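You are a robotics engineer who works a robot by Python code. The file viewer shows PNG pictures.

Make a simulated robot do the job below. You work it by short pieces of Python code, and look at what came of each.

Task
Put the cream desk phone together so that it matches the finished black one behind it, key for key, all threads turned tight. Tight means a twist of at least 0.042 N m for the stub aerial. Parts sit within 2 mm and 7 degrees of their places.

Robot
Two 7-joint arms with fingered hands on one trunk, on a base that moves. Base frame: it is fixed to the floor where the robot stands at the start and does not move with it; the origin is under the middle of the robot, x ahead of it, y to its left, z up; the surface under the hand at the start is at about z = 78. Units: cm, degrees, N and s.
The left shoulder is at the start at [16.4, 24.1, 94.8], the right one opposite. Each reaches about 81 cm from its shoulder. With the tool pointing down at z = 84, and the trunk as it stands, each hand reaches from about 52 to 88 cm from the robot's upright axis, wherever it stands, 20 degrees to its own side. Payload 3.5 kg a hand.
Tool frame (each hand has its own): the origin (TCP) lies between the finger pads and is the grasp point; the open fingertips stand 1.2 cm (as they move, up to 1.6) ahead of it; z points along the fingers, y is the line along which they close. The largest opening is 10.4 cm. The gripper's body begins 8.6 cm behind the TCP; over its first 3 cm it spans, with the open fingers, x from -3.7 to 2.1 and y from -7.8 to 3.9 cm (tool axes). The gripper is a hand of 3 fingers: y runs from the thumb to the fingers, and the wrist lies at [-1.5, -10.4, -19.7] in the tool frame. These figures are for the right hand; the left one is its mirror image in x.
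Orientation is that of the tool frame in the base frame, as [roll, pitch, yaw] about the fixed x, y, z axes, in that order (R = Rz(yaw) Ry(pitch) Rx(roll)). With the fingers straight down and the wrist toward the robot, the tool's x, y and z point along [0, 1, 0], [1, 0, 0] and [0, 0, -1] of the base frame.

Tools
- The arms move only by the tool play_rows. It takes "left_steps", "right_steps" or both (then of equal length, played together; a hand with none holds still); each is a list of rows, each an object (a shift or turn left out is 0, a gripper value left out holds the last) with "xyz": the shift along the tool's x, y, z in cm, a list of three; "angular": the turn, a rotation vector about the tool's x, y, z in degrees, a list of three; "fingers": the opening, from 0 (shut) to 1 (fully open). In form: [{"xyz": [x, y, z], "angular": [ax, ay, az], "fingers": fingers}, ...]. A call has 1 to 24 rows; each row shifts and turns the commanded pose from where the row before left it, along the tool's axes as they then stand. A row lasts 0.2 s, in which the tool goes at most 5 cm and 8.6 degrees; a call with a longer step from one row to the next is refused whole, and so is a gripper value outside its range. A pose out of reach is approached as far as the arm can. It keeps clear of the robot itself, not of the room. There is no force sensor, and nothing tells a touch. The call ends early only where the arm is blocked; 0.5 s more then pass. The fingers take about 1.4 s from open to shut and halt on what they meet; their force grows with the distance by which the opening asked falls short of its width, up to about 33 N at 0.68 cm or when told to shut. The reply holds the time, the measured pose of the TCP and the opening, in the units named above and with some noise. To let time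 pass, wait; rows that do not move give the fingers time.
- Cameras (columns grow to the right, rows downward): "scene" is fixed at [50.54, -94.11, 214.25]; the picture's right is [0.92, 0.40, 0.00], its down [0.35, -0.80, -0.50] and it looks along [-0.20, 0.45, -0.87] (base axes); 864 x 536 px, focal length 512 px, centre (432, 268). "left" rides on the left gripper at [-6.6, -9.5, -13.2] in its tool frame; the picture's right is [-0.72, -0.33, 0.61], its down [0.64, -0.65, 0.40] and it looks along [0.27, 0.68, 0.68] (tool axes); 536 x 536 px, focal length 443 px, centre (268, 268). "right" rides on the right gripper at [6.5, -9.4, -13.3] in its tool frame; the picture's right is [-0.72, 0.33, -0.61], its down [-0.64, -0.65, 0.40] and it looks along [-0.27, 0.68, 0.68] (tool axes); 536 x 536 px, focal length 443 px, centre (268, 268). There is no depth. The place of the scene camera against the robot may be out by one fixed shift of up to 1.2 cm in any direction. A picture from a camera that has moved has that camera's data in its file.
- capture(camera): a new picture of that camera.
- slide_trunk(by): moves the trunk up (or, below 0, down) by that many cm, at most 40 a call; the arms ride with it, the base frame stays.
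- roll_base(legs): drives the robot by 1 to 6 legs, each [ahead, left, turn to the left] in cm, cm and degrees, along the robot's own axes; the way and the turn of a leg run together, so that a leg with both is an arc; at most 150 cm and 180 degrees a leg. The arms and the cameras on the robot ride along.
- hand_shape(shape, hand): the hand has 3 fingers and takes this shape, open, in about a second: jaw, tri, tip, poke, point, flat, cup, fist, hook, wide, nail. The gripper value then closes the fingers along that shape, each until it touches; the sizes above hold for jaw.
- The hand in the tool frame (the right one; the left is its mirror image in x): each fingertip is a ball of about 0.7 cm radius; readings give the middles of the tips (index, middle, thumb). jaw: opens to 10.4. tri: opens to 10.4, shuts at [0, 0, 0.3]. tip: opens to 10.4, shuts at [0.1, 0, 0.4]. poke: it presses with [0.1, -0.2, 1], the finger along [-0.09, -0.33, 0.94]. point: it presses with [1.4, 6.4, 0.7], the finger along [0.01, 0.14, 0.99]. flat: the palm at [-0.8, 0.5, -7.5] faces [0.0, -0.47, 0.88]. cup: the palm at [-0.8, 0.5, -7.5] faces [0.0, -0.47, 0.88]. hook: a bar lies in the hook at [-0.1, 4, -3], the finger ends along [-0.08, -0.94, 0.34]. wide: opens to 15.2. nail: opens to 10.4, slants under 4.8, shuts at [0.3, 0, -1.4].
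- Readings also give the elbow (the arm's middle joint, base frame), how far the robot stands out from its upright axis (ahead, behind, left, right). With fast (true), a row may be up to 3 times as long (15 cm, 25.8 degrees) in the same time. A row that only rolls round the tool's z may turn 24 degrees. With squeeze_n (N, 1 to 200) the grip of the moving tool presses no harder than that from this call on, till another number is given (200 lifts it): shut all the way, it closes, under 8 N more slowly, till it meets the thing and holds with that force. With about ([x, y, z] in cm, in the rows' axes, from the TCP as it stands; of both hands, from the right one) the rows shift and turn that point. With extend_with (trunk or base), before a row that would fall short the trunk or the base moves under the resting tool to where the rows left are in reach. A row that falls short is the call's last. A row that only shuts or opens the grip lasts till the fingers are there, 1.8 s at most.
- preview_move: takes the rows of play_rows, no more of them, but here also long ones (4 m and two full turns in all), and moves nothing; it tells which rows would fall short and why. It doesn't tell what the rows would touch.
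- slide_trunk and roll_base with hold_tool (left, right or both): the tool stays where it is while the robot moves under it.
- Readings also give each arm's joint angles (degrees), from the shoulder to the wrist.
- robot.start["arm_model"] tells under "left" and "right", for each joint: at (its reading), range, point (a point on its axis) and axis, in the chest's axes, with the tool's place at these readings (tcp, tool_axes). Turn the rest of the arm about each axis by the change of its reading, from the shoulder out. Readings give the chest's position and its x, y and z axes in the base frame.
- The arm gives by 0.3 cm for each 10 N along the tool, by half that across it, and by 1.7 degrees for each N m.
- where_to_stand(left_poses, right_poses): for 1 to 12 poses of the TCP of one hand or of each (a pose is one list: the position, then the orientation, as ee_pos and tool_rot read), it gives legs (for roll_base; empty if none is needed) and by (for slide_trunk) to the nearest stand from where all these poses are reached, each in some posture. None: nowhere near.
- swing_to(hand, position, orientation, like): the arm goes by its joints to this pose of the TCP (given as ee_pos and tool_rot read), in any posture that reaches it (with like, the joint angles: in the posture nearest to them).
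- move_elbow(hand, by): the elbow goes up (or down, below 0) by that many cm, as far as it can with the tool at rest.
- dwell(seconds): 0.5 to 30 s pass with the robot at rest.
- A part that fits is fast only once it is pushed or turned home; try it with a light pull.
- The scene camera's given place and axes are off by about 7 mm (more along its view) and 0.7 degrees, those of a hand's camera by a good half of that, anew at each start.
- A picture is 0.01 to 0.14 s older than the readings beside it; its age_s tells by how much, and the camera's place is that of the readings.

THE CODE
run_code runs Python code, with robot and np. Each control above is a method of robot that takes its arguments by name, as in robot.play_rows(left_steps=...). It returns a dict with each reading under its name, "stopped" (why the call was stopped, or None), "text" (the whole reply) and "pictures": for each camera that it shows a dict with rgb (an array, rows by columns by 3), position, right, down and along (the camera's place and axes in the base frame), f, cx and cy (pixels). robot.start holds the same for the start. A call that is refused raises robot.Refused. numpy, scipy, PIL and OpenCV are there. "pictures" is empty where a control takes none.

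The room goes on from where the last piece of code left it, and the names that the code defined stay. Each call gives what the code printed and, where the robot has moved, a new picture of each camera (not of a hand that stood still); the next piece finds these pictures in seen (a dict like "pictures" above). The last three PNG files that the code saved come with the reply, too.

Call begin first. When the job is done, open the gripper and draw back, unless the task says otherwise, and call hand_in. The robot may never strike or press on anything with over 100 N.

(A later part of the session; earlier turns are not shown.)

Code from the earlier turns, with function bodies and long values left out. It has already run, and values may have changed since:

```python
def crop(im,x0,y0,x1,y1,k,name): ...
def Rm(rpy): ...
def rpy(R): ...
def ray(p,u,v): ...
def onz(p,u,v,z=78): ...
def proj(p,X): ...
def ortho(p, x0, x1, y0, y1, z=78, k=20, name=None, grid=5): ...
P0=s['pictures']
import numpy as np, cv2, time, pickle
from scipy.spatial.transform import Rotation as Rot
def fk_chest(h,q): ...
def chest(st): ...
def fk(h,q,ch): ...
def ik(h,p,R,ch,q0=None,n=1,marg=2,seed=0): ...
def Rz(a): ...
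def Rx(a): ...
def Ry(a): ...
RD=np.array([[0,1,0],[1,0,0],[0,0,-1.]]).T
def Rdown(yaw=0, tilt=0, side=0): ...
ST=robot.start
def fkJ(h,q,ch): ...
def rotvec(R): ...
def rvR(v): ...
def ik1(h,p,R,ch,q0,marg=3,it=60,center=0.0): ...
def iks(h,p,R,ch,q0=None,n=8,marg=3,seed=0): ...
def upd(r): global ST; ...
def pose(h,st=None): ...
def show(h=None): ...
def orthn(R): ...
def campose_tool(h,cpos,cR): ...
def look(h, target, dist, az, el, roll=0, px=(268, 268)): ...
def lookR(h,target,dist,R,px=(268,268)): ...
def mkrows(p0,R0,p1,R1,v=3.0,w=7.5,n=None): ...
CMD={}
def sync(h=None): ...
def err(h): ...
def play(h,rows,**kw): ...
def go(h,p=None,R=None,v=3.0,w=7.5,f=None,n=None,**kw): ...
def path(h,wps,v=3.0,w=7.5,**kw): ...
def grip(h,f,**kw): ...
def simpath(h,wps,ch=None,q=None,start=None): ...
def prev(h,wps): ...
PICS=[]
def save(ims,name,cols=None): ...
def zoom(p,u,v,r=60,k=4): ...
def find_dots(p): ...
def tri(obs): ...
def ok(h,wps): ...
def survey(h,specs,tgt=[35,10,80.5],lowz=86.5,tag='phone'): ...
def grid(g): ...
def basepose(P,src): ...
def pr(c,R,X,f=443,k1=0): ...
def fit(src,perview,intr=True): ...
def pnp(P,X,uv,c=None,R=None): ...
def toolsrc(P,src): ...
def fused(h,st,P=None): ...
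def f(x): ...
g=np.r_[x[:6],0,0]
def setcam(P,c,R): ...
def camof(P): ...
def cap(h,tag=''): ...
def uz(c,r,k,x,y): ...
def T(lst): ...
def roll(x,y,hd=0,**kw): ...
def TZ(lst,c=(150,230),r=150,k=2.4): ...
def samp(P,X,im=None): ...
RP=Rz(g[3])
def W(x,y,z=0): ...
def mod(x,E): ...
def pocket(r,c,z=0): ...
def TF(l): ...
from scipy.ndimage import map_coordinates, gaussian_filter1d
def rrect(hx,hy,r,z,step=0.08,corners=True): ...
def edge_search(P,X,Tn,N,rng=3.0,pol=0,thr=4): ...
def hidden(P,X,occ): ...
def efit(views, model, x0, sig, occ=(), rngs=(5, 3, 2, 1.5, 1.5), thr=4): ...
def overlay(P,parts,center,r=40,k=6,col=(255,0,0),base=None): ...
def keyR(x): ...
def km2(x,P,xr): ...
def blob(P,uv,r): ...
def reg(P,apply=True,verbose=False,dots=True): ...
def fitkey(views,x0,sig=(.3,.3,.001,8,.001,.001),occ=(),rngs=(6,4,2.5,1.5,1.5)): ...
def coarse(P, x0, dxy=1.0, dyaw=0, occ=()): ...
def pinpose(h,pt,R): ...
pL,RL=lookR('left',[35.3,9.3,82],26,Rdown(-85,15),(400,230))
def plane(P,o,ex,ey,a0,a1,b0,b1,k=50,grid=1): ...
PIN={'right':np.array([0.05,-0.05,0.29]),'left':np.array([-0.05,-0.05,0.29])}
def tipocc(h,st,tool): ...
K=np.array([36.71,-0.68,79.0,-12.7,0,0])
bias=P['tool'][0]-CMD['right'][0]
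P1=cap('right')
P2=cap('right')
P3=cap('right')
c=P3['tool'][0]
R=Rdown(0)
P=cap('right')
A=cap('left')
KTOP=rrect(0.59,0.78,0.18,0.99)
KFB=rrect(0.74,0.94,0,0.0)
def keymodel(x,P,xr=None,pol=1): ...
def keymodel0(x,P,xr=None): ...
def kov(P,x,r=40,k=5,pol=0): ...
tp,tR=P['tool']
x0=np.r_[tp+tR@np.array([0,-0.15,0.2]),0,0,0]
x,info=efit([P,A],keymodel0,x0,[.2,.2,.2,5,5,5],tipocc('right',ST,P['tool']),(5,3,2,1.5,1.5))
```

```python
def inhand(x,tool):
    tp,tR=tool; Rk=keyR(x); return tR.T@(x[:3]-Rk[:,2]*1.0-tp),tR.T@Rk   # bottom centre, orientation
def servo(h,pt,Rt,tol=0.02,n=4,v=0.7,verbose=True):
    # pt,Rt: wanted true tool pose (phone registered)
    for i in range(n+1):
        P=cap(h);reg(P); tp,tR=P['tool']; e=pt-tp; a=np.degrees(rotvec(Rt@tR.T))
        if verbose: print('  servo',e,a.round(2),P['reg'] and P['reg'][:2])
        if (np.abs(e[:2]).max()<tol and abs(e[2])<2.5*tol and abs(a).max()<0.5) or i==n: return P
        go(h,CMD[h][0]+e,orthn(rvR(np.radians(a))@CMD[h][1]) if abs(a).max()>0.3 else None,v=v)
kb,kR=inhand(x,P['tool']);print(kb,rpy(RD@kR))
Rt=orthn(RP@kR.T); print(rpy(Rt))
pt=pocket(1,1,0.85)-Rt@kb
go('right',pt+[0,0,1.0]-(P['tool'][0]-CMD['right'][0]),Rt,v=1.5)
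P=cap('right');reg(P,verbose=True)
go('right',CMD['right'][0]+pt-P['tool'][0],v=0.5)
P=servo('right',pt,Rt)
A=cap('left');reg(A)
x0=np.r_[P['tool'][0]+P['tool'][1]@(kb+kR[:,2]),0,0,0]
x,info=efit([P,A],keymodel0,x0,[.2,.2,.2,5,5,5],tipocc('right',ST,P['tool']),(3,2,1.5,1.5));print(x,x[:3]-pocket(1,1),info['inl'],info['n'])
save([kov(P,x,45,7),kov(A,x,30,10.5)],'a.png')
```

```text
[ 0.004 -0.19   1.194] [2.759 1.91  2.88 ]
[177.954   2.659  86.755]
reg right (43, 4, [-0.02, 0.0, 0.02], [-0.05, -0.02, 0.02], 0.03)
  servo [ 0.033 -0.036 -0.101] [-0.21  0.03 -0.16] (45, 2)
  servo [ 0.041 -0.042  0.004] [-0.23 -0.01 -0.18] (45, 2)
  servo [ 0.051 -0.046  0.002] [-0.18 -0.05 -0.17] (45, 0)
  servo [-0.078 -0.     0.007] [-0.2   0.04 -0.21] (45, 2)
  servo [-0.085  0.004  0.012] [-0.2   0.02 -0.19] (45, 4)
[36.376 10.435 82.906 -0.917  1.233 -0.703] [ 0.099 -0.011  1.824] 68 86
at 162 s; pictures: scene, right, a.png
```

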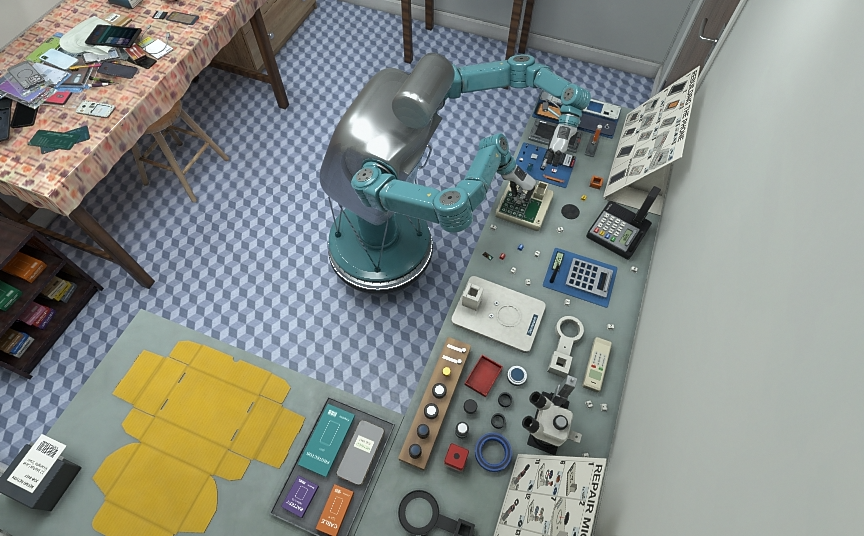

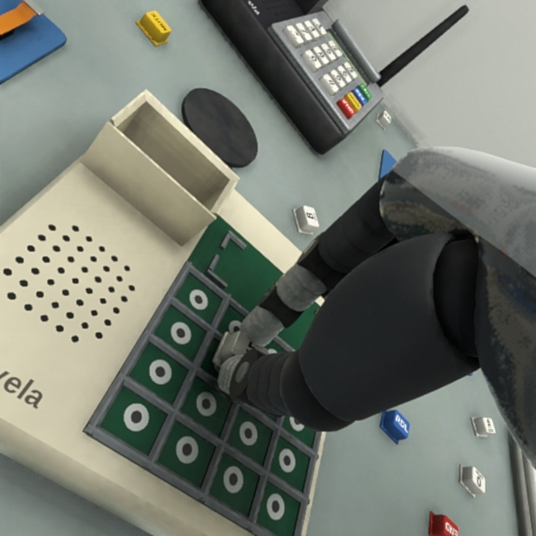

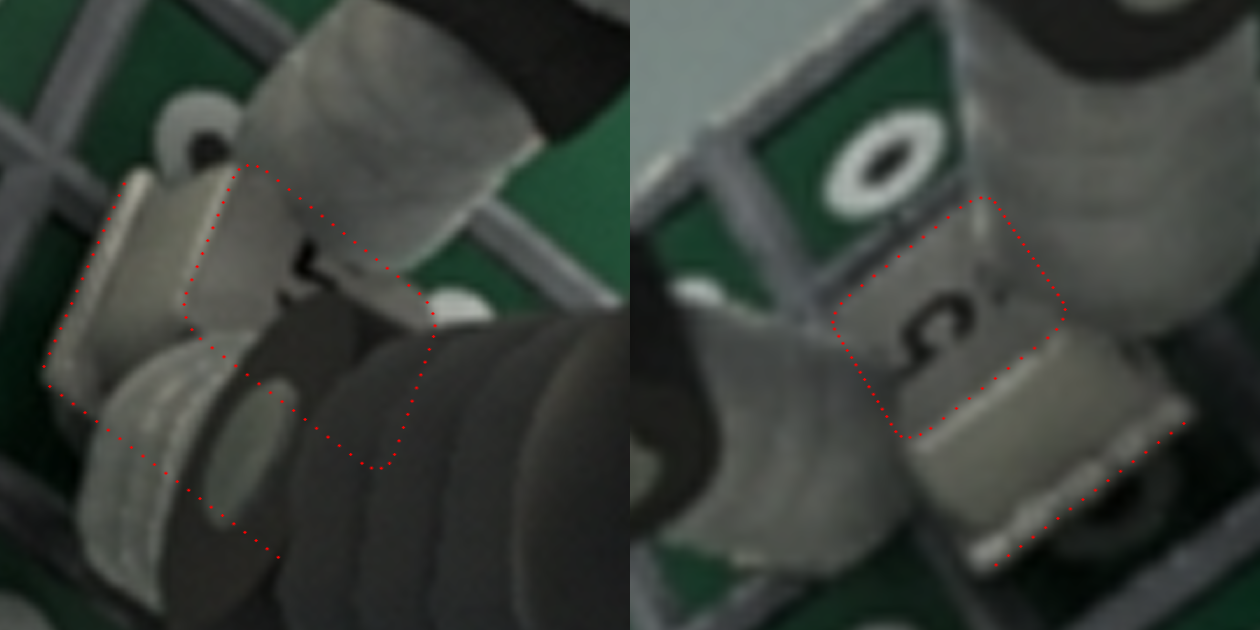

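```python
def servo(h,pt,Rt,tol=0.025,n=4,a=(-0.35,0.35,0.8),verbose=True,first=True,measure=None):
    a=np.array(a,float)
    for i in range(n+1):
        P=cap(h); (measure or reg)(P); tp,tR=P['tool']; e=pt-tp; an=np.degrees(rotvec(Rt@tR.T))
        if verbose: print('  servo',e,an.round(2),P.get('reg') and P['reg'][:2])
        if (np.abs(e[:2]).max()<tol and abs(e[2])<2.5*tol and abs(an).max()<0.6) or i==n: return P
        c=CMD[h][0]+e; Rn=orthn(rvR(np.radians(an))@CMD[h][1]) if abs(an).max()>0.3 else CMD[h][1]
        p0,R0=CMD[h]
        rows=mkrows(p0,R0,p0+[0,0,a[2]*.6],R0,n=1)+mkrows(p0+[0,0,a[2]*.6],R0,c+a,Rn,v=1.5)+[{}]+mkrows(c+a,Rn,c+[0,0,a[2]*.45],Rn,n=1)+mkrows(c+[0,0,a[2]*.45],Rn,c,Rn,n=2)
        play(h,rows)
P=servo('right',pt,Rt)
grip('right',0.18); print(ST['right_finger_gap'])
P1=cap('right');reg(P1);A1=cap('left');reg(A1)
go('right',CMD['right'][0]+[0,0,3],v=1)
P2=cap('right');reg(P2);A2=cap('left');reg(A2)
x0=np.r_[pocket(1,1,1.0),g[3],0,0]
x,info=efit([P2,A2],keymodel,x0,[.2,.2,.2,5,5,5],tipocc('right',ST,P2['tool']),(4,3,2,1.5,1.5));print(x[:3]-pocket(1,1),x[3:],info['inl'],info['n'])
save([kov(P1,x0,45,5),kov(A1,x0,30,7.5),kov(P2,x,45,5,1),kov(A2,x,30,7.5,1)],'a.png')
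```

```text
servo [-0.083  0.004  0.01 ] [-0.2   0.01 -0.19] (45, 1)
  servo [0.06  0.095 0.011] [-0.19 -0.04 -0.17] (45, 1)
  servo [ 0.049 -0.038  0.049] [-0.18  0.03 -0.18] (45, 0)
  servo [-0.02   0.009 -0.067] [-0.17  0.01 -0.17] (45, 2)
  servo [0.01  0.029 0.08 ] [-0.2   0.01 -0.19] (45, 4)
1.59
[0.027 0.009 1.007] [-1.449 -0.634 -1.827] 108 167
at 171 s; pictures: scene, right, a.png
```

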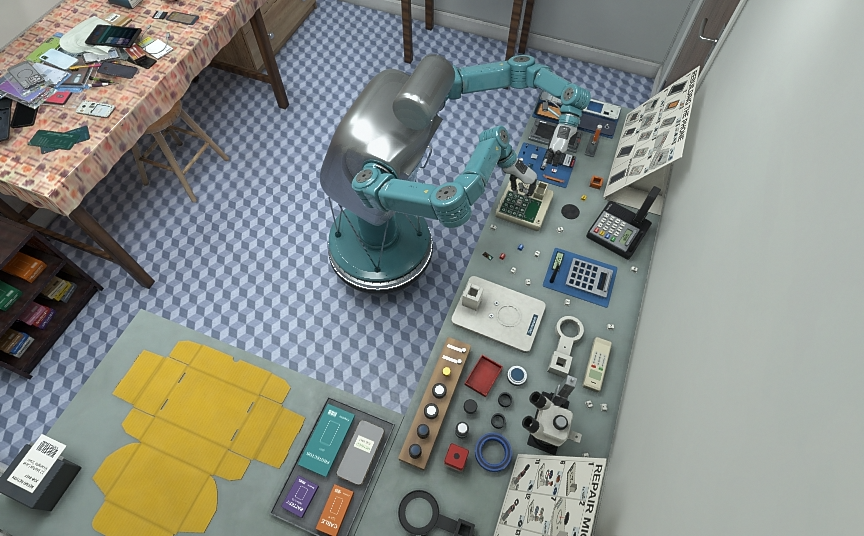

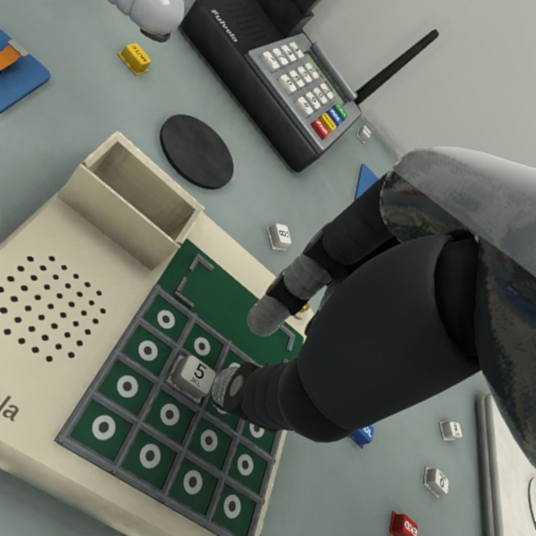

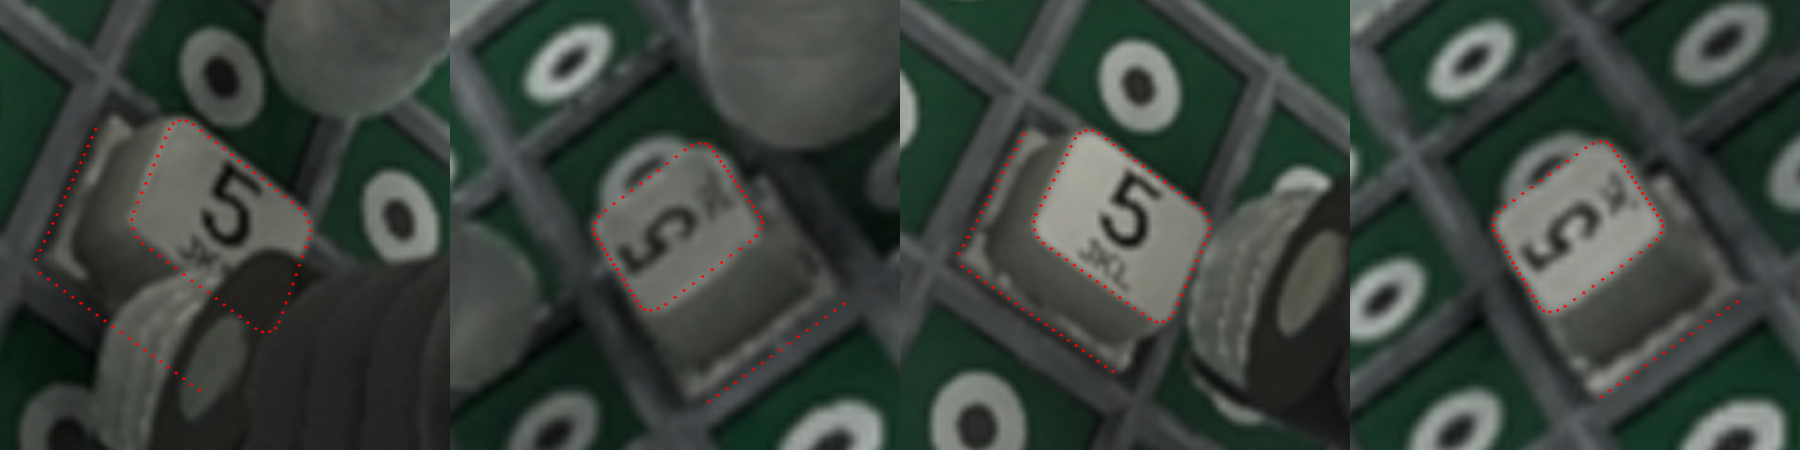

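```python
K0={'9':(31,[31.6,-0.3]),'RDL':(31,[42.1,-4.0]),'4':(31,[47.6,-4.2]),'END':(31,[38,-9.3]),'0':(31,[42.7,-12.7]),'#':(31,[48.1,-14.7]),'8':(0,[51.5,7.3]),'MUTE':(P2['id'],[55,22.8]),'1':(32,[60.9,-16.7]),'2':(33,[76.6,2.1]),'7':(None,[74.6,-19]),'*':(37,[78.4,-43.2]),'6':(37,[74.5,-44.1]),'3':(38,[77.2,-57.4]),'CALL':(37,[68.05,-43.3])}
ims=[]
for k,(i,xy) in K0.items():
    if i is None: Q=dict(P0['right']) 
    else: Q=PICS[i]
    im=ortho(Q,xy[0]-2,xy[0]+2,xy[1]-2,xy[1]+2,79.0,70,grid=1); cv2.putText(im,k,(200,270),0,0.8,(255,255,0),2); ims.append(im)
save(ims,'a.png',5)
```

```text
at 171 s; pictures: a.png
```

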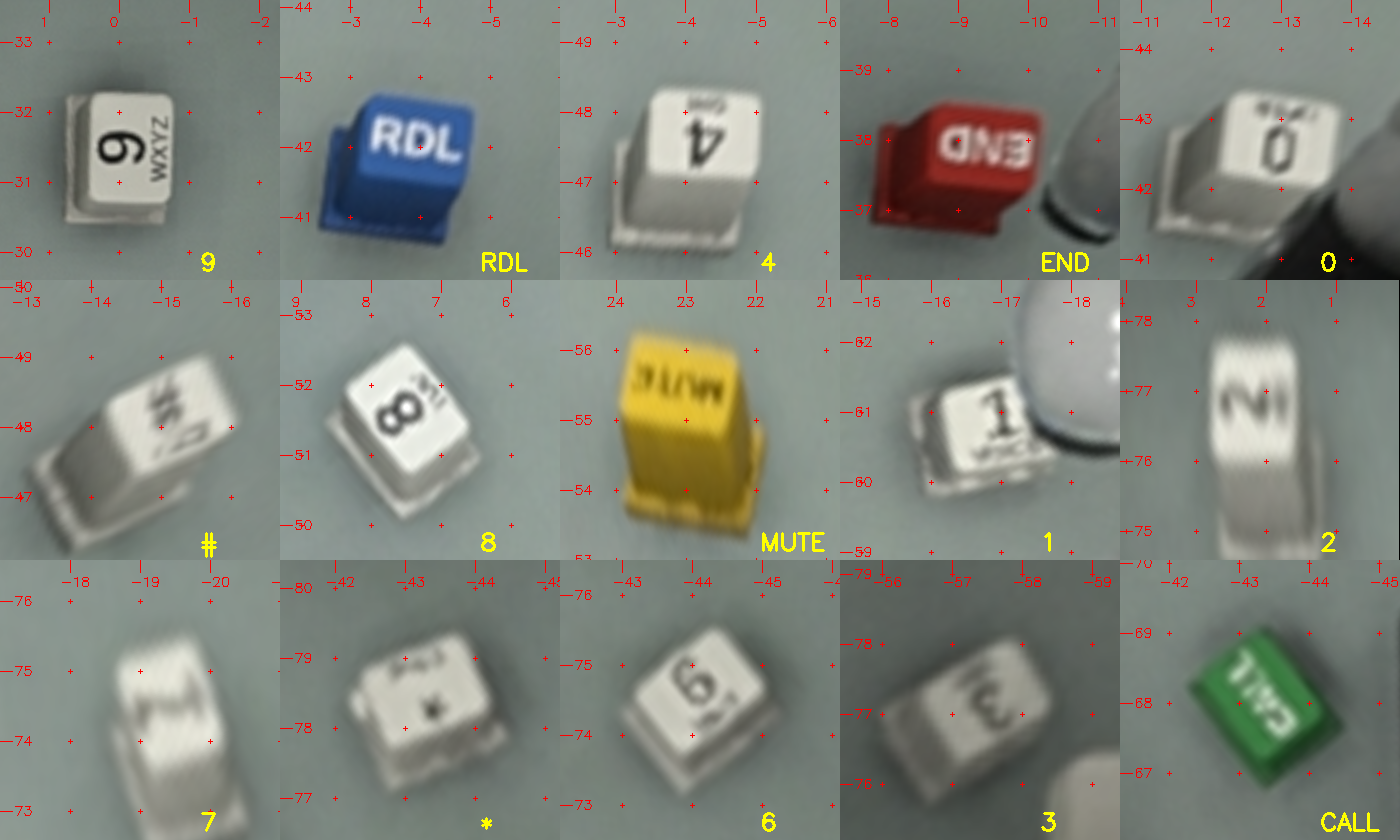

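```python
KEYS={'9':[31.5,-0.15,89],'RDL':[42.1,-4.0,-8],'4':[47.7,-4.25,178],'END':[37.9,-9.4,175],'0':[42.75,-13,172],'#':[48.2,-15.15,32],'8':[51.65,7.45,128],'MUTE':[55.5,23.05,170],'1':[60.8,-17,10],'2':[76.8,2.15,90],'7':[74.6,-19.4,100],'*':[78.5,-43.3,-158],'6':[74.6,-44.1,42],'3':[77.35,-57.5,-147],'CALL':[68.1,-43.35,130]}
LAY=[['1','2','3','CALL'],['4','5','6','RDL'],['7','8','9','MUTE'],['*','0','#','END']]
SLOT={k:(r,c) for r,row in enumerate(LAY) for c,k in enumerate(row)}
DONE={'5'}
def yawpath(p,y0,y1,step=20):
    n=max(1,int(np.ceil(abs(y1-y0)/step)));return [(np.array(p,float),Rdown(y0+(y1-y0)*i/n)) for i in range(n+1)]
for pt_ in([38,-9.4,84],[47.7,-4.25,84],[31.5,0,84]):
    for y1 in(180,-100):
        t=prev('right',[(np.array([35,5,87.]),Rdown(0))]+yawpath(pt_,0,y1)); print(pt_,y1,t[:330].replace('\n',' | '))
show()
```

```text
[38, -9.4, 84] 180 every row is in reach | right fingertips at the last pose, as now bent (base frame): [[36.3, -9.5, 83.5], [38.4, -8.7, 88.7], [39.7, -9.5, 83.7]]
[38, -9.4, 84] -100 every row is in reach | right fingertips at the last pose, as now bent (base frame): [[37.7, -11.2, 83.5], [37.3, -9.0, 88.7], [38.3, -7.8, 83.7]]
[47.7, -4.25, 84] 180 right hand would fall short: row 9, 10, 11, 12 (row 9: the arm is stretched; short by 0.2 cm and 7.0 degrees; no clear posture reaches the last pose from here; it does with the base 20.0 cm ahead and 0.0 to the left; it does with the tool turned by [0.0, -30.0, 0.0] degrees about the base axes; with extend_with the robot looks f
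[47.7, -4.25, 84] -100 every row is in reach | right fingertips at the last pose, as now bent (base frame): [[47.4, -6.0, 83.5], [47.0, -3.8, 88.7], [48.0, -2.7, 83.7]]
[31.5, 0, 84] 180 every row is in reach | right fingertips at the last pose, as now bent (base frame): [[29.8, -0.1, 83.5], [31.9, 0.7, 88.7], [33.2, -0.1, 83.7]]
[31.5, 0, 84] -100 every row is in reach | right fingertips at the last pose, as now bent (base frame): [[31.2, -1.8, 83.5], [30.8, 0.4, 88.7], [31.8, 1.6, 83.7]]
left [41.98, 22.03, 88.67] [164.9, 0.0, 5.1] gap 0.01 q [114.4, 40.0, -71.1, 82.5, 122.4, -69.6, -42.7] elb [20.79, 52.93, 95.79]
right [36.37, 10.48, 86.01] [177.9, 2.5, 86.9] gap 1.59 q [138.0, 15.0, -94.4, 108.3, 74.0, -90.4, 94.8] elb [23.02, -17.42, 106.91]
at 171 s; pictures: scene
```

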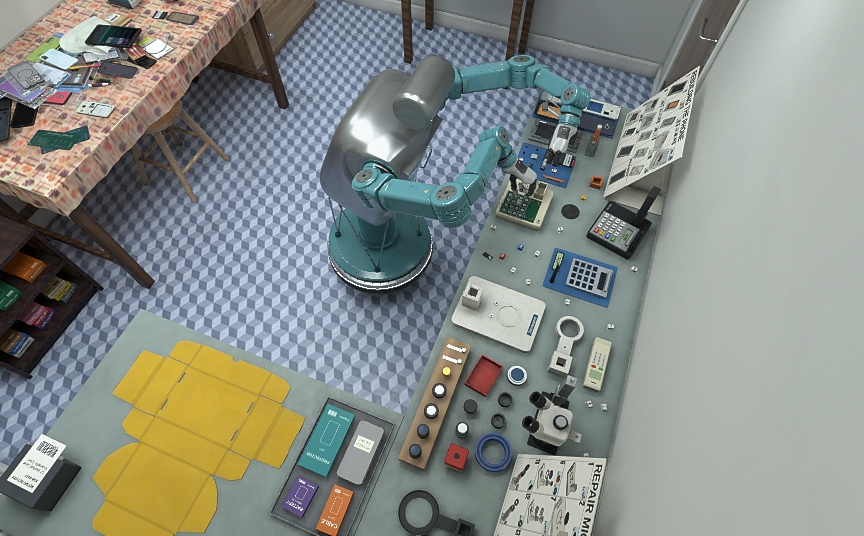

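```python
lib7=r'''
def chain(a,b,ra,rb,n): return [(*(np.array(a)+(np.array(b)-a)*t),ra+(rb-ra)*t) for t in np.linspace(0,1,n)]
def handsph(h,gap=2.4,shape='tip'):
    d=(gap-1.1)/2
    S=chain([0,-1.3-d,.22],[0,-2.4-d*.9,-1.6],.8,1.1,3)+chain([0,-2.4-d*.9,-1.6],[0,-3.3-d*.5,-4.8],1.1,1.25,4)+chain([0,-3.2-d*.5,-6.5],[0,-4.5,-10.5],1.8,2.2,3)
    S+=chain([.1,1.2+d,.35],[.1,2.1+d*.9,-.8],.7,.8,2)+chain([.1,2.1+d*.9,-.8],[.4,2.9+d*.7,-3.1],.8,.95,3)+chain([.4,2.9+d*.7,-3.1],[.8,2.9,-7.4],.95,1.1,4)
    if shape=='tip': S+=chain([-1.6,2.7,-3.6],[-1.6,2.7,-7.4],1.0,1.1,4)+[(-1,.3,-3.5,.85),(-1,1.5,-3.6,.85)]
    else: S+=chain([-1.1,1.2+d,.35],[-1.5,2.9+d*.7,-3.1],.7,.95,4)+chain([-1.5,2.9+d*.7,-3.1],[-1.6,2.7,-7.4],1.0,1.1,4)
    for x in(-1.6,0.1): S+=chain([x,1.7,-9],[x*.5-.8,-4.5,-13.3],2.15,2.6,4)
    S+=[(-1.5,-7.1,-15.3,3.8),(-1.5,-10.4,-19.7,4.8),(6.7,-10,-13.9,2.3),(4,-9.5,-15.5,1.5)]
    S=np.array(S,float)
    if h=='left': S[:,0]*=-1
    return S
OB={}
def box(n,x0,x1,y0,y1,z1,yaw=0,z0=70): OB[n]=(np.array([(x0+x1)/2,(y0+y1)/2,(z0+z1)/2]),np.array([x1-x0,y1-y0,z1-z0])/2,Rz(yaw))
box('wall',81.0,121.0,-150,150,250,yaw=2.0)
box('table',28.3,90,-130,80,78.0,yaw=2.0)
box('phone',30.4,45.6,4,20.2,81.1);box('cradle',39.9,43.4,15.3,20.3,85.2)
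box('aerial',53.9,55.2,-12.5,-11.2,88.2);box('plate',58.3,71.2,-11.9,-1.3,80.2);box('lcd',53.2,55.7,-8.2,-1.1,79.2)
box('mbase',31.5,56,-37,-19.2,80.3,2);box('mblock',31.5,38,-30.5,-23,87)
box('marm',60,68,-39.7,-21.5,81.5);box('marmblk',61.2,66.9,-39.7,-33.5,83);box('handset',71.2,76.8,-40,-24.3,80.6)
box('post',64.6,67.3,-49.2,-46.4,99.9);box('carr',63.8,67.8,-50,-45.5,88);box('mfoot',62,69.8,-61,-45.3,78.8);box('mfoot2',63.6,68.4,-50.5,-46,80)
box('mhead',58,69.6,-62,-51.8,94.8);box('mtab',69,73.6,-57.4,-54.9,86.5)
box('black',61.5,76.5,5.8,22.5,82.5,-10);box('blackaer',72.6,74.3,6.3,8.3,92);box('blackhs',70.5,75,17.5,23.5,97,-10)
box('orange',55.3,59.3,27.5,32,81);box('driver',50,55,41,46,93);box('lens',50,59,-48,-40,81)
for i in range(6):
    box('posterR%d'%i,60.5+i*2.5,85,-110,-62.8,78+4.6*(i+1)); box('posterL%d'%i,60+i*2.5,85,24.5,70,78+4.6*(i+1))
def sdf(X,skip=()):
    out={}
    for n,(c,hs,R) in OB.items():
        if n in skip: continue
        q=np.abs((X[:,:3]-c)@R)-hs; out[n]=np.linalg.norm(np.maximum(q,0),axis=1)+np.minimum(q.max(1),0)-X[:,3]
    return out
def armsph(h,q,ch):
    pts=fkJ(h,q,ch)[3]; return np.array(chain(pts[1],pts[3],6,6,5)+chain(pts[3],pts[5],5.5,4.3,7))
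def world(h,p,R,gap=2.4,shape='tip'):
    S=handsph(h,gap,shape); return np.c_[p+S[:,:3]@R.T,S[:,3]]
def clearance(h,wps,gap=2.4,shape='tip',skip=(),arm=True,start=None,q=None,ch=None,other=True):
    p0,R0=start or CMD[h]; best={}; ch=ch or chest(ST); q=np.array(ST[h+'_joint angles']) if q is None else q
    o='left' if h=='right' else 'right'
    OS=np.vstack([world(o,*pose(o),max(2.4,ST[o+'_finger_gap']),'jaw'),armsph(o,ST[o+'_joint angles'],chest(ST))])
    if ST[o+'_shape']=='fist': OS=OS[(OS[:,:3]-pose(o)[0])@pose(o)[1][:,2]<-1.5]
    for w in wps:
        p=np.array(w[0],float);R=w[1] if w[1] is not None else R0
        rv=rotvec(R0.T@R);n=max(1,int(max(np.linalg.norm(p-p0)/1.5,np.degrees(np.linalg.norm(rv))/6))+1)
        for i in range(1,n+1):
            pp,RR=p0+(p-p0)*i/n,R0@rvR(rv*i/n); X=world(h,pp,RR,gap,shape)
            if arm: e,q=ik1(h,pp,RR,ch,q,marg=0.5,it=15); X=np.vstack([X,armsph(h,q,ch)])
            d=sdf(X,skip)
            if other: d['otherarm']=(np.linalg.norm(X[:,None,:3]-OS[None,:,:3],axis=2)-X[:,None,3]-OS[None,:,3]).min(1)
            for k,v in d.items():
                if v.min()<best.get(k,(9e9,))[0]: best[k]=(round(float(v.min()),2),int(v.argmin()))
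        p0,R0=p,R
    return sorted([(v[0],k,v[1]) for k,v in best.items()])[:4]
def safe(h,wps,minc=1.0,gap=2.4,shape='tip',skip=(),v=3.0,w=7.5,verbose=False,**kw):
    R0=CMD[h][1];W_=[]
    for x in wps:
        R0=x[1] if x[1] is not None else R0; W_.append((np.array(x[0],float),R0))
    c=clearance(h,W_,gap,shape,skip)
    if verbose: print('clear',c)
    if c[0][0]<minc: raise RuntimeError('too close %s'%c)
    o,t=ok(h,W_)
    if not o: raise RuntimeError(t[:400])
    return path(h,wps,v=v,w=w,**kw)
def curyaw(h):
    y=CMD[h][1][:,1];a=np.degrees(np.arctan2(y[1],y[0]))
    lo=-125 if h=='right' else -215
    return (a-lo)%360+lo
def travel(h,p,yaw,z=86.5,turn_at=None,**kw):
    p0,R0=CMD[h];y0=curyaw(h);p=np.array(p,float)
    a=np.r_[p0[:2],max(z,p0[2])];b=np.r_[p[:2],max(z,p[2])];w=[(a,R0)]
    n=max(1,int(np.ceil(abs(yaw-y0)/30)))
    if turn_at is None: w+=[(a+(b-a)*i/n,Rdown(y0+(yaw-y0)*i/n)) for i in range(1,n+1)]
    else:
        m=np.r_[turn_at[:2],a[2]]; w+=[(m,R0)]+[(m,Rdown(y0+(yaw-y0)*i/n)) for i in range(1,n+1)]+[(b,None)]
    w.append((p,None))
    return safe(h,w,**kw)
'''
exec(lib7); open('lib7.py','w').write(lib7)
print('cradle top',tri([(PICS[15],*proj(PICS[15],[41,15.6,84.5]))]) if 0 else '')
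R=Rdown(-8)
travel('right',pinpose('right',[42.1,-4.0,81.2],R),-8,verbose=True)
grip('right',0.24)
P=cap('right');reg(P,verbose=True)
x=coarse(P,np.array([42.1,-4.0,79,-8,0,0]),0.5,5)
x,info=fitkey([P],x,occ=tipocc('right',ST,P['tool']),rngs=(3,2,1.5,1.5));print(x,info['inl'],info['n'])
save([kov(P,x,45,6,1)],'a.png')
```

```text
cradle top 
clear [(2.44, 'table', 10), (4.31, 'phone', 0), (4.41, 'cradle', 10), (6.5, 'otherarm', 18)]
[41.68  -4.024 79.    -8.018  0.     0.   ] 23 31
at 179 s; pictures: scene, right, a.png
```

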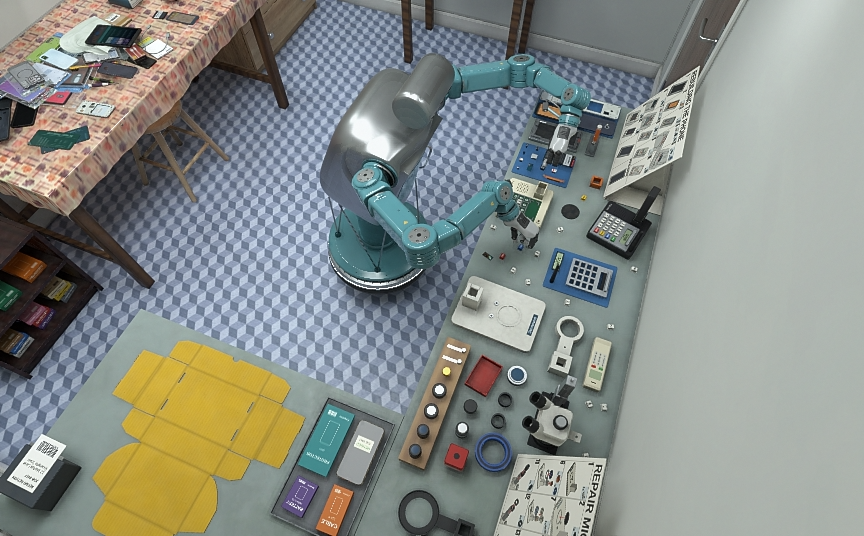

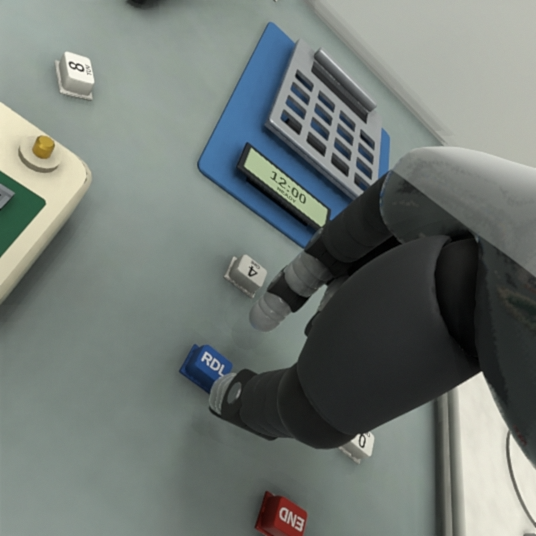

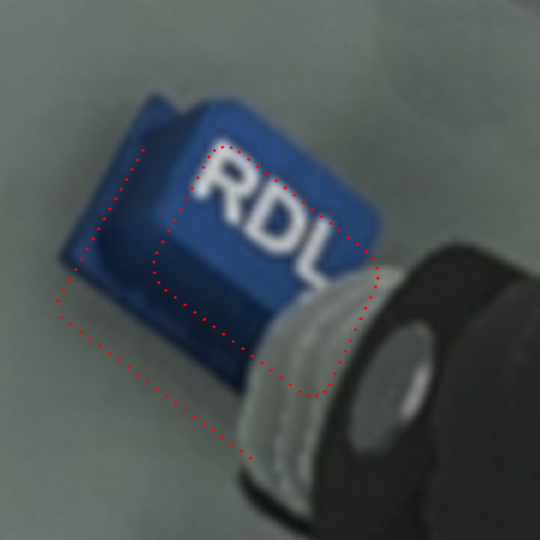

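```python
lib8=r'''
COL={'RDL':np.array([-1,-0.1,1.1]),'END':np.array([1.4,-.7,-.7]),'MUTE':np.array([.8,.4,-1.2]),'CALL':np.array([-.8,1.3,-.5])}
def feat(P,name):
    im=P['rgb'].astype(np.float32); s=(im@COL[name])/(im.sum(2)+25); s=np.clip((s-0.06)/0.22,0,1).astype(np.float32)
    s=cv2.morphologyEx(s,cv2.MORPH_CLOSE,cv2.getStructuringElement(cv2.MORPH_ELLIPSE,(9,9)))
    Q=dict(P);Q['_f']=np.repeat(s[...,None]*150,3,2);return Q
def keysil(x,P,xr=None,pol=1):
    xr=x if xr is None else xr
    R=keyR(x);o=x[:3]-R[:,2]*1.0
    v=keyR(xr).T@(P['position']-xr[:3]);v/=np.linalg.norm(v); m=(KFB[2]@v)>0.12; t=(KTOP[2]@v)<-0.15
    return [(o+KTOP[0][t]@R.T,KTOP[1][t]@R.T,KTOP[2][t]@R.T,pol),(o+(KFB[0][m]+[0,0,0.02])@R.T,KFB[1][m]@R.T,KFB[2][m]@R.T,pol)]
def coarse(P,x0,model,dxy=1.0,dyaw=0,occ=()):
    im=P.get('_f',P['rgb']); g_=cv2.GaussianBlur(im.astype(np.float32),(0,0),1.0).mean(2);best=(-1e9,None)
    gx,gy=np.meshgrid(np.arange(-dxy,dxy+.01,.06),np.arange(-dxy,dxy+.01,.06));S=np.c_[gx.ravel(),gy.ravel(),0*gx.ravel()]
    for da in np.arange(-dyaw,dyaw+.1,5):
        x=np.r_[x0[:3],x0[3]+da,x0[4:]];M=[m for m in model(x,P,x) if m[3]]
        A=np.vstack([m[0] for m in M]);N=np.vstack([m[2] for m in M]);k=~hidden(P,A,occ);A=A[k][::2];N=N[k][::2];v=[]
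        for sg in(-1,1):
            uv=proj(P,S[:,None]+(A+sg*0.06*N)[None]);v.append(map_coordinates(g_,[uv[...,1]-.5,uv[...,0]-.5],order=1,mode='nearest'))
        d=v[0]-v[1];sc=(np.sign(d)*np.sqrt(abs(d))).mean(1);k=sc.argmax()
        if sc[k]>best[0]: best=(sc[k],np.r_[x0[:3]+S[k],x[3:]])
    return best[1]
def keyfit(name,views,x0,sig=(.3,.3,.001,8,.001,.001),occ=(),dxy=0.5,dyaw=5,held=False):
    x=np.array(x0,float)
    if name in COL:
        F=[feat(P,name) for P in views]
        if dxy: x=coarse(F[0],x,keysil,dxy,dyaw,occ)
        x1,info=efit(F,keysil,x,sig,occ,(4,2.5,1.5)); 
        return efit(views,keymodel0,x1,sig,occ,(1.5,1.2,1.2),thr=2.5)
    if dxy: x=coarse(views[0],x,keymodel,dxy,dyaw,occ)
    return efit(views,keymodel0 if held else keymodel,x,sig,occ,(3,2,1.5,1.5),thr=3)
def q_(info): return '%d/%d'%(info['inl'],info['n'])
'''
exec(lib8); open('lib8.py','w').write(lib8)
x,info=keyfit('RDL',[P],[42.1,-4.0,79,-8,0,0],occ=tipocc('right',ST,P['tool']));print(x,q_(info))
x2,info=keyfit('RDL',[PICS[31]],[42.1,-4.0,79,-8,0,0]);print(x2,q_(info))
x3,info=keyfit('END',[P],[37.9,-9.4,79,175,0,0]);print(x3,q_(info))
save([kov(P,x,45,6,0),kov(PICS[31],x2,45,6,0),kov(P,x3,45,6,0)],'a.png')
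```

```text
[42.052 -3.928 79.    -7.441 -0.    -0.   ] 51/80
[42.105 -3.956 79.    -7.518  0.    -0.   ] 90/99
[ 37.822  -9.364  79.    173.517  -0.     -0.   ] 45/65
at 179 s; pictures: a.png
```

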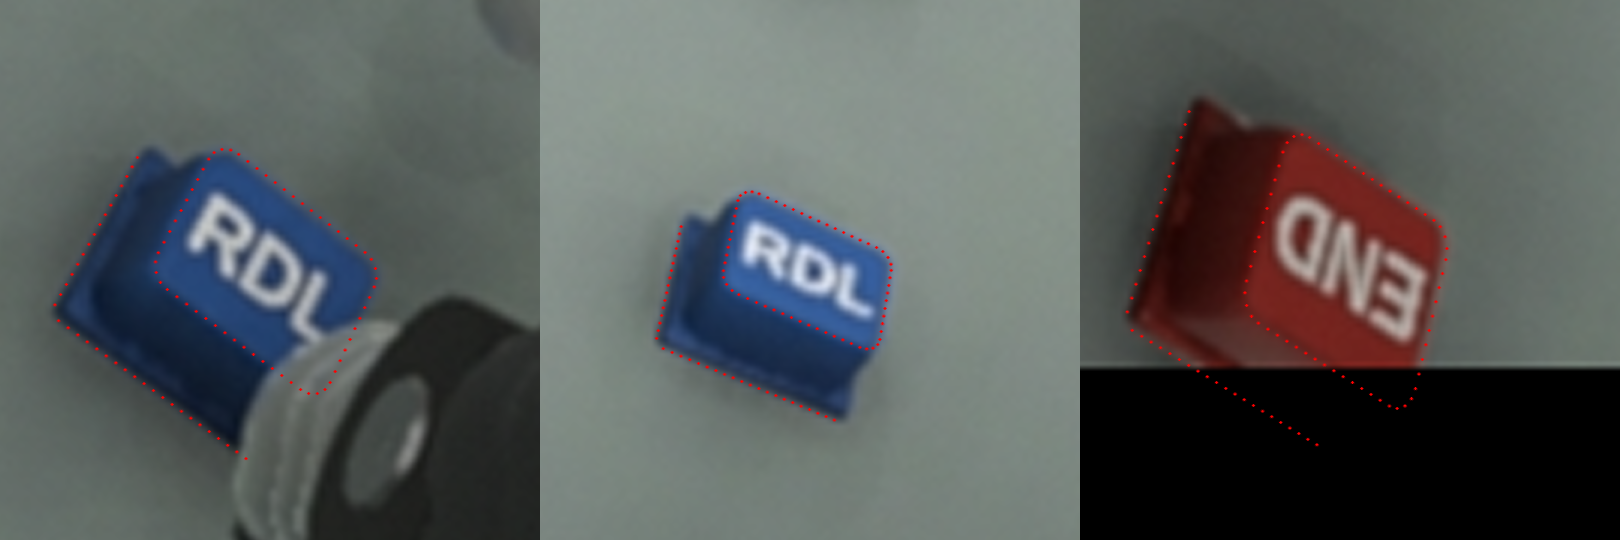

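```python
lib9=r'''
def wrap(a): return (a+180)%360-180
def pick(name,psi=0,h='right',gz=78.9,sq=3,tilt=0,side=0,op=None,lift=3.0,ztop=79.0):
    # hand hovers about 2 cm over the key already
    k=KEYS[name]; op=op or (0.24 if psi%180==0 else 0.28)
    if abs(ST[h+'_finger_gap']-op*10.4)>0.35: grip(h,op)
    P=cap(h); occ=tipocc(h,ST,P['tool'])
    x,info=keyfit(name,[P],[k[0],k[1],ztop,k[2],0,0],occ=occ); print(name,'hover',x[[0,1,3]],q_(info))
    if info['inl']<28 or np.hypot(x[0]-k[0],x[1]-k[1])>0.7:
        save([kov(P,x,60,5)],'a.png'); raise RuntimeError('bad fit')
    R=Rdown(x[3]+psi,tilt,side); bias=P['tool'][0]-CMD[h][0]; tgt=pinpose(h,[x[0],x[1],gz],R)
    up=-R[:,2]
    path(h,[(tgt-bias+up*1.2,R,1.5),(tgt-bias,R,0.6)])
    for it in range(3):
        P1=cap(h); x1,info=keyfit(name,[P1],x,occ=tipocc(h,ST,P1['tool']),dxy=0.25,dyaw=0)
        pin=P1['tool'][0]+P1['tool'][1]@PIN[h]; e=np.r_[x1[:2],gz]-pin; print('  at key',e,round(x1[3],1),q_(info))
        if (abs(e[:2]).max()<0.1 and abs(e[2])<0.09) or it==2 or info['inl']<20: break
        c=CMD[h][0]+e; path(h,[(c+up*0.8,None),(c,None,0.4)])
    grip(h,0,squeeze_n=sq); 
    go(h,CMD[h][0]+up*min(lift,1.6),v=0.8)
    if lift>1.6: go(h,CMD[h][0]+up*(lift-1.6),v=1.5)
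    P2=cap(h); print('  gap',ST[h+'_finger_gap'],ST[h+'_fingertips'])
    HOLD[h]=(name,)+inhand(x1,P1['tool'])
    tp,tR=P2['tool']; x2=heldx(h,P2['tool'])
    return [kov(P,x,45,4),kov(P1,x1,45,4),kov(P2,x2,45,4)]
HOLD={}
def heldx(h,tool):
    name,kb,kR=HOLD[h];tp,tR=tool;Rk=tR@kR; e=Rot.from_matrix(Rk).as_euler('ZYX',degrees=True)
    return np.r_[tp+tR@kb+Rk[:,2],e]
def measure_held(h,views,sig=(.15,.15,.1,4,4,4),dxy=0):
    P=views[0]; x0=heldx(h,P['tool']); name=HOLD[h][0]
    x,info=keyfit(name,views,x0,sig,tipocc(h,ST,P['tool']),dxy=dxy,dyaw=0,held=True)
    HOLD[h]=(name,)+inhand(x,P['tool']); print('  held',HOLD[h][1],'shift',x[:3]-x0[:3],wrap(x[3:]-x0[3:]).round(1),q_(info))
    return x
def over(h,hgt=2.2,psi=0):
    name,kb,kR=HOLD[h];r,c=SLOT[name]; R=Rdown(g[3]+psi)
    travel(h,pocket(r,c,hgt)-R@kb,g[3]+psi,gap=1.2,z=86)
    P=cap(h);reg(P);A=cap('left');reg(A);print('  reg',P['reg'],A['reg'])
    x=measure_held(h,[P,A]); x=measure_held(h,[P,A],(.05,.05,.05,3,3,3))
    return P,[kov(P,x,45,4),kov(A,x,30,6)]
def dropheight(name,psi=0):
    r,c=SLOT[name]; nb=[(r-1,c),(r+1,c)] if psi%180==0 else [(r,c-1),(r,c+1)]
    return 0.85 if any(0<=a<4 and 0<=b<4 and LAY[a][b] in DONE for a,b in nb) else 0.36
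def seatcheck(name,views):
    r,c=SLOT[name];x0=np.r_[pocket(r,c,1.0),g[3],0,0]
    x,info=keyfit(name,views,x0,(.2,.2,.2,5,5,5),tipocc('right',ST,views[0]['tool']),dxy=0,dyaw=0) if name in COL else efit(views,lambda x,P,xr=None:keymodel(x,P,xr)[:1],x0,(.2,.2,.2,5,5,5),tipocc('right',ST,views[0]['tool']),(4,3,2,1.5,1.5))
    print('  seat',name,RP.T@(x[:3]-pocket(r,c)),x[3:].round(1),q_(info)); return x
def place(h,P,hgt=None,psi=0):
    name,kb,kR=HOLD[h];r,c=SLOT[name]; hgt=hgt or dropheight(name,psi)
    Rt=orthn(RP@kR.T); pt=pocket(r,c,hgt)-Rt@kb
    bias=P['tool'][0]-CMD[h][0]; Rc=orthn(CMD[h][1]@P['tool'][1].T@Rt); cc=pt-bias; a=np.array([-0.35,0.35,0.8])
    p0,R0=CMD[h]
    play(h,mkrows(p0,R0,cc+a,Rc,v=1.5)+[{}]+mkrows(cc+a,Rc,cc+[0,0,.36],Rc,n=1)+mkrows(cc+[0,0,.36],Rc,cc,Rc,n=2))
    P=servo(h,pt,Rt,tol=0.035,n=4)
    A=cap('left');reg(A); x=heldx(h,P['tool']); im=[kov(P,x,45,4),kov(A,x,30,6)]
    grip(h,0.18 if psi%180==0 else 0.22)
    go(h,CMD[h][0]+[0,0,1.2],v=0.6); go(h,CMD[h][0]+[0,-1.5,3],v=2)
    P2=cap(h);reg(P2);A2=cap('left');reg(A2); x=seatcheck(name,[P2,A2]); DONE.add(name); HOLD.pop(h)
    return im+[kov(P2,x,45,4),kov(A2,x,30,6)]
'''
exec(lib9); open('lib9.py','w').write(lib9)
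ims=pick('RDL'); P,i2=over('right'); save(ims+i2,'a.png')
```

```text
RDL hover [42.052 -3.929 -7.398] 50/80
  at key [ 0.082 -0.07  -0.101] -8.0 58/88
  at key [-0.176 -0.007  0.007] -10.0 45/81
  at key [ 0.039 -0.023 -0.146] -8.1 60/88
  gap 0.35 [[0.12, 1.08, 0.45], [-0.84, -0.32, -5.34], [0.0, -1.23, 0.3]]
  reg (0, 11, [0.05, -0.05, 0.01], [-0.02, 0.01, 0.03], 0.04) (45, 12, [0.06, -0.05, -0.02], [-0.03, -0.01, -0.01], 0.04)
  held [ 0.072 -0.144  1.339] shift [-0.08   0.008 -0.005] [2.4 3.  1.8] 59/90
  held [ 0.055 -0.128  1.356] shift [ 0.01  -0.028 -0.018] [ 0.8 -0.3  0.7] 54/86
at 187 s; pictures: scene, right, a.png
```

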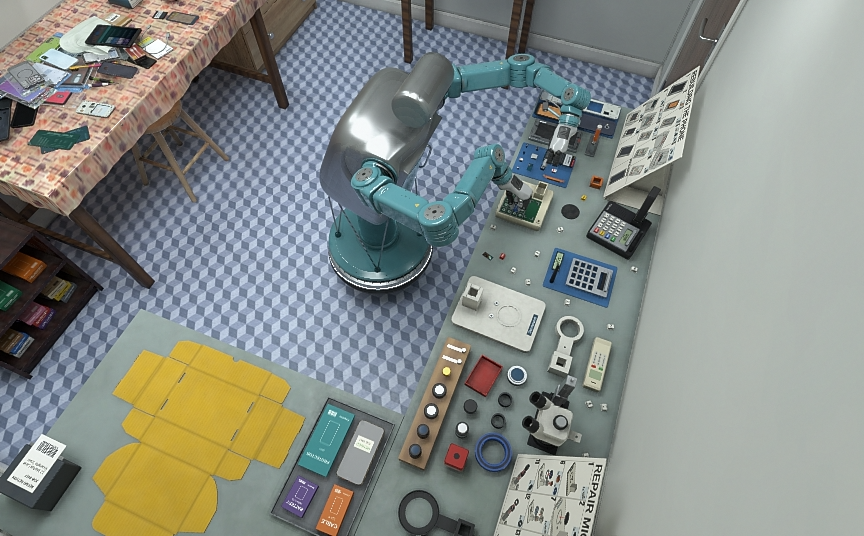

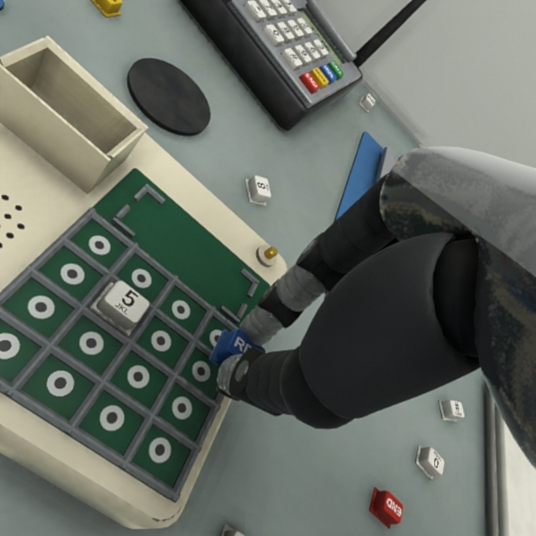

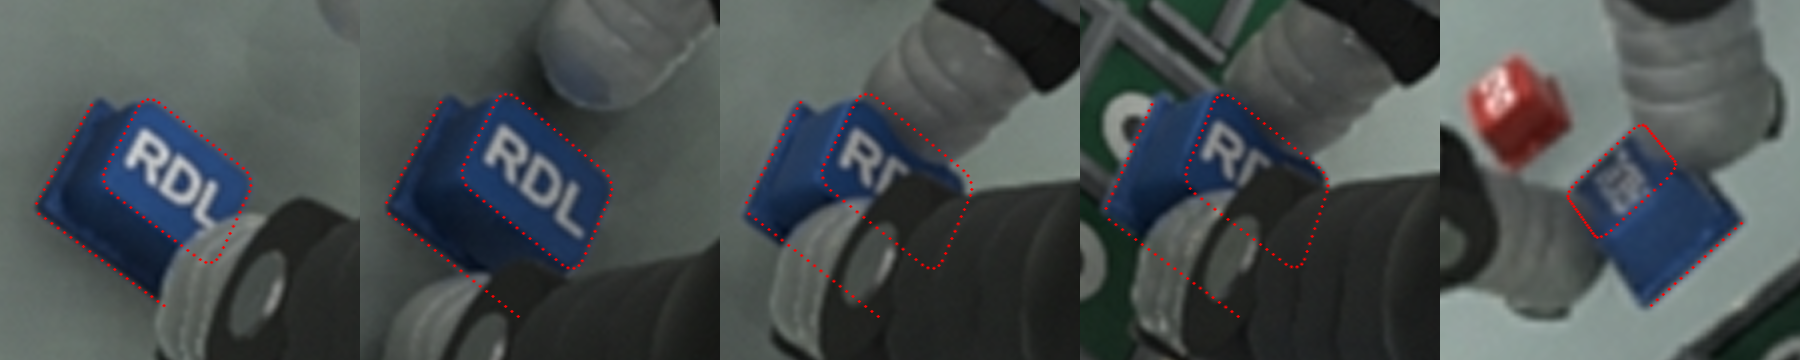

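```python
save(place('right',P),'a.png')
```

```text
servo [0.082 0.071 0.075] [-0.32 -0.16 -0.34] (0, 7)
  servo [ 0.072 -0.067 -0.025] [0.08 0.02 0.16] (0, 6)
  servo [-0.014  0.049 -0.02 ] [0.13 0.04 0.16] (0, 8)
  servo [-0.027  0.1    0.021] [0.1  0.01 0.14] (0, 8)
  servo [ 0.08  -0.027 -0.   ] [0.1  0.01 0.14] (0, 7)
  seat RDL [ 0.03  -0.06   1.057] [4.5 0.8 9.6] 72/153
at 198 s; pictures: scene, right, a.png
```

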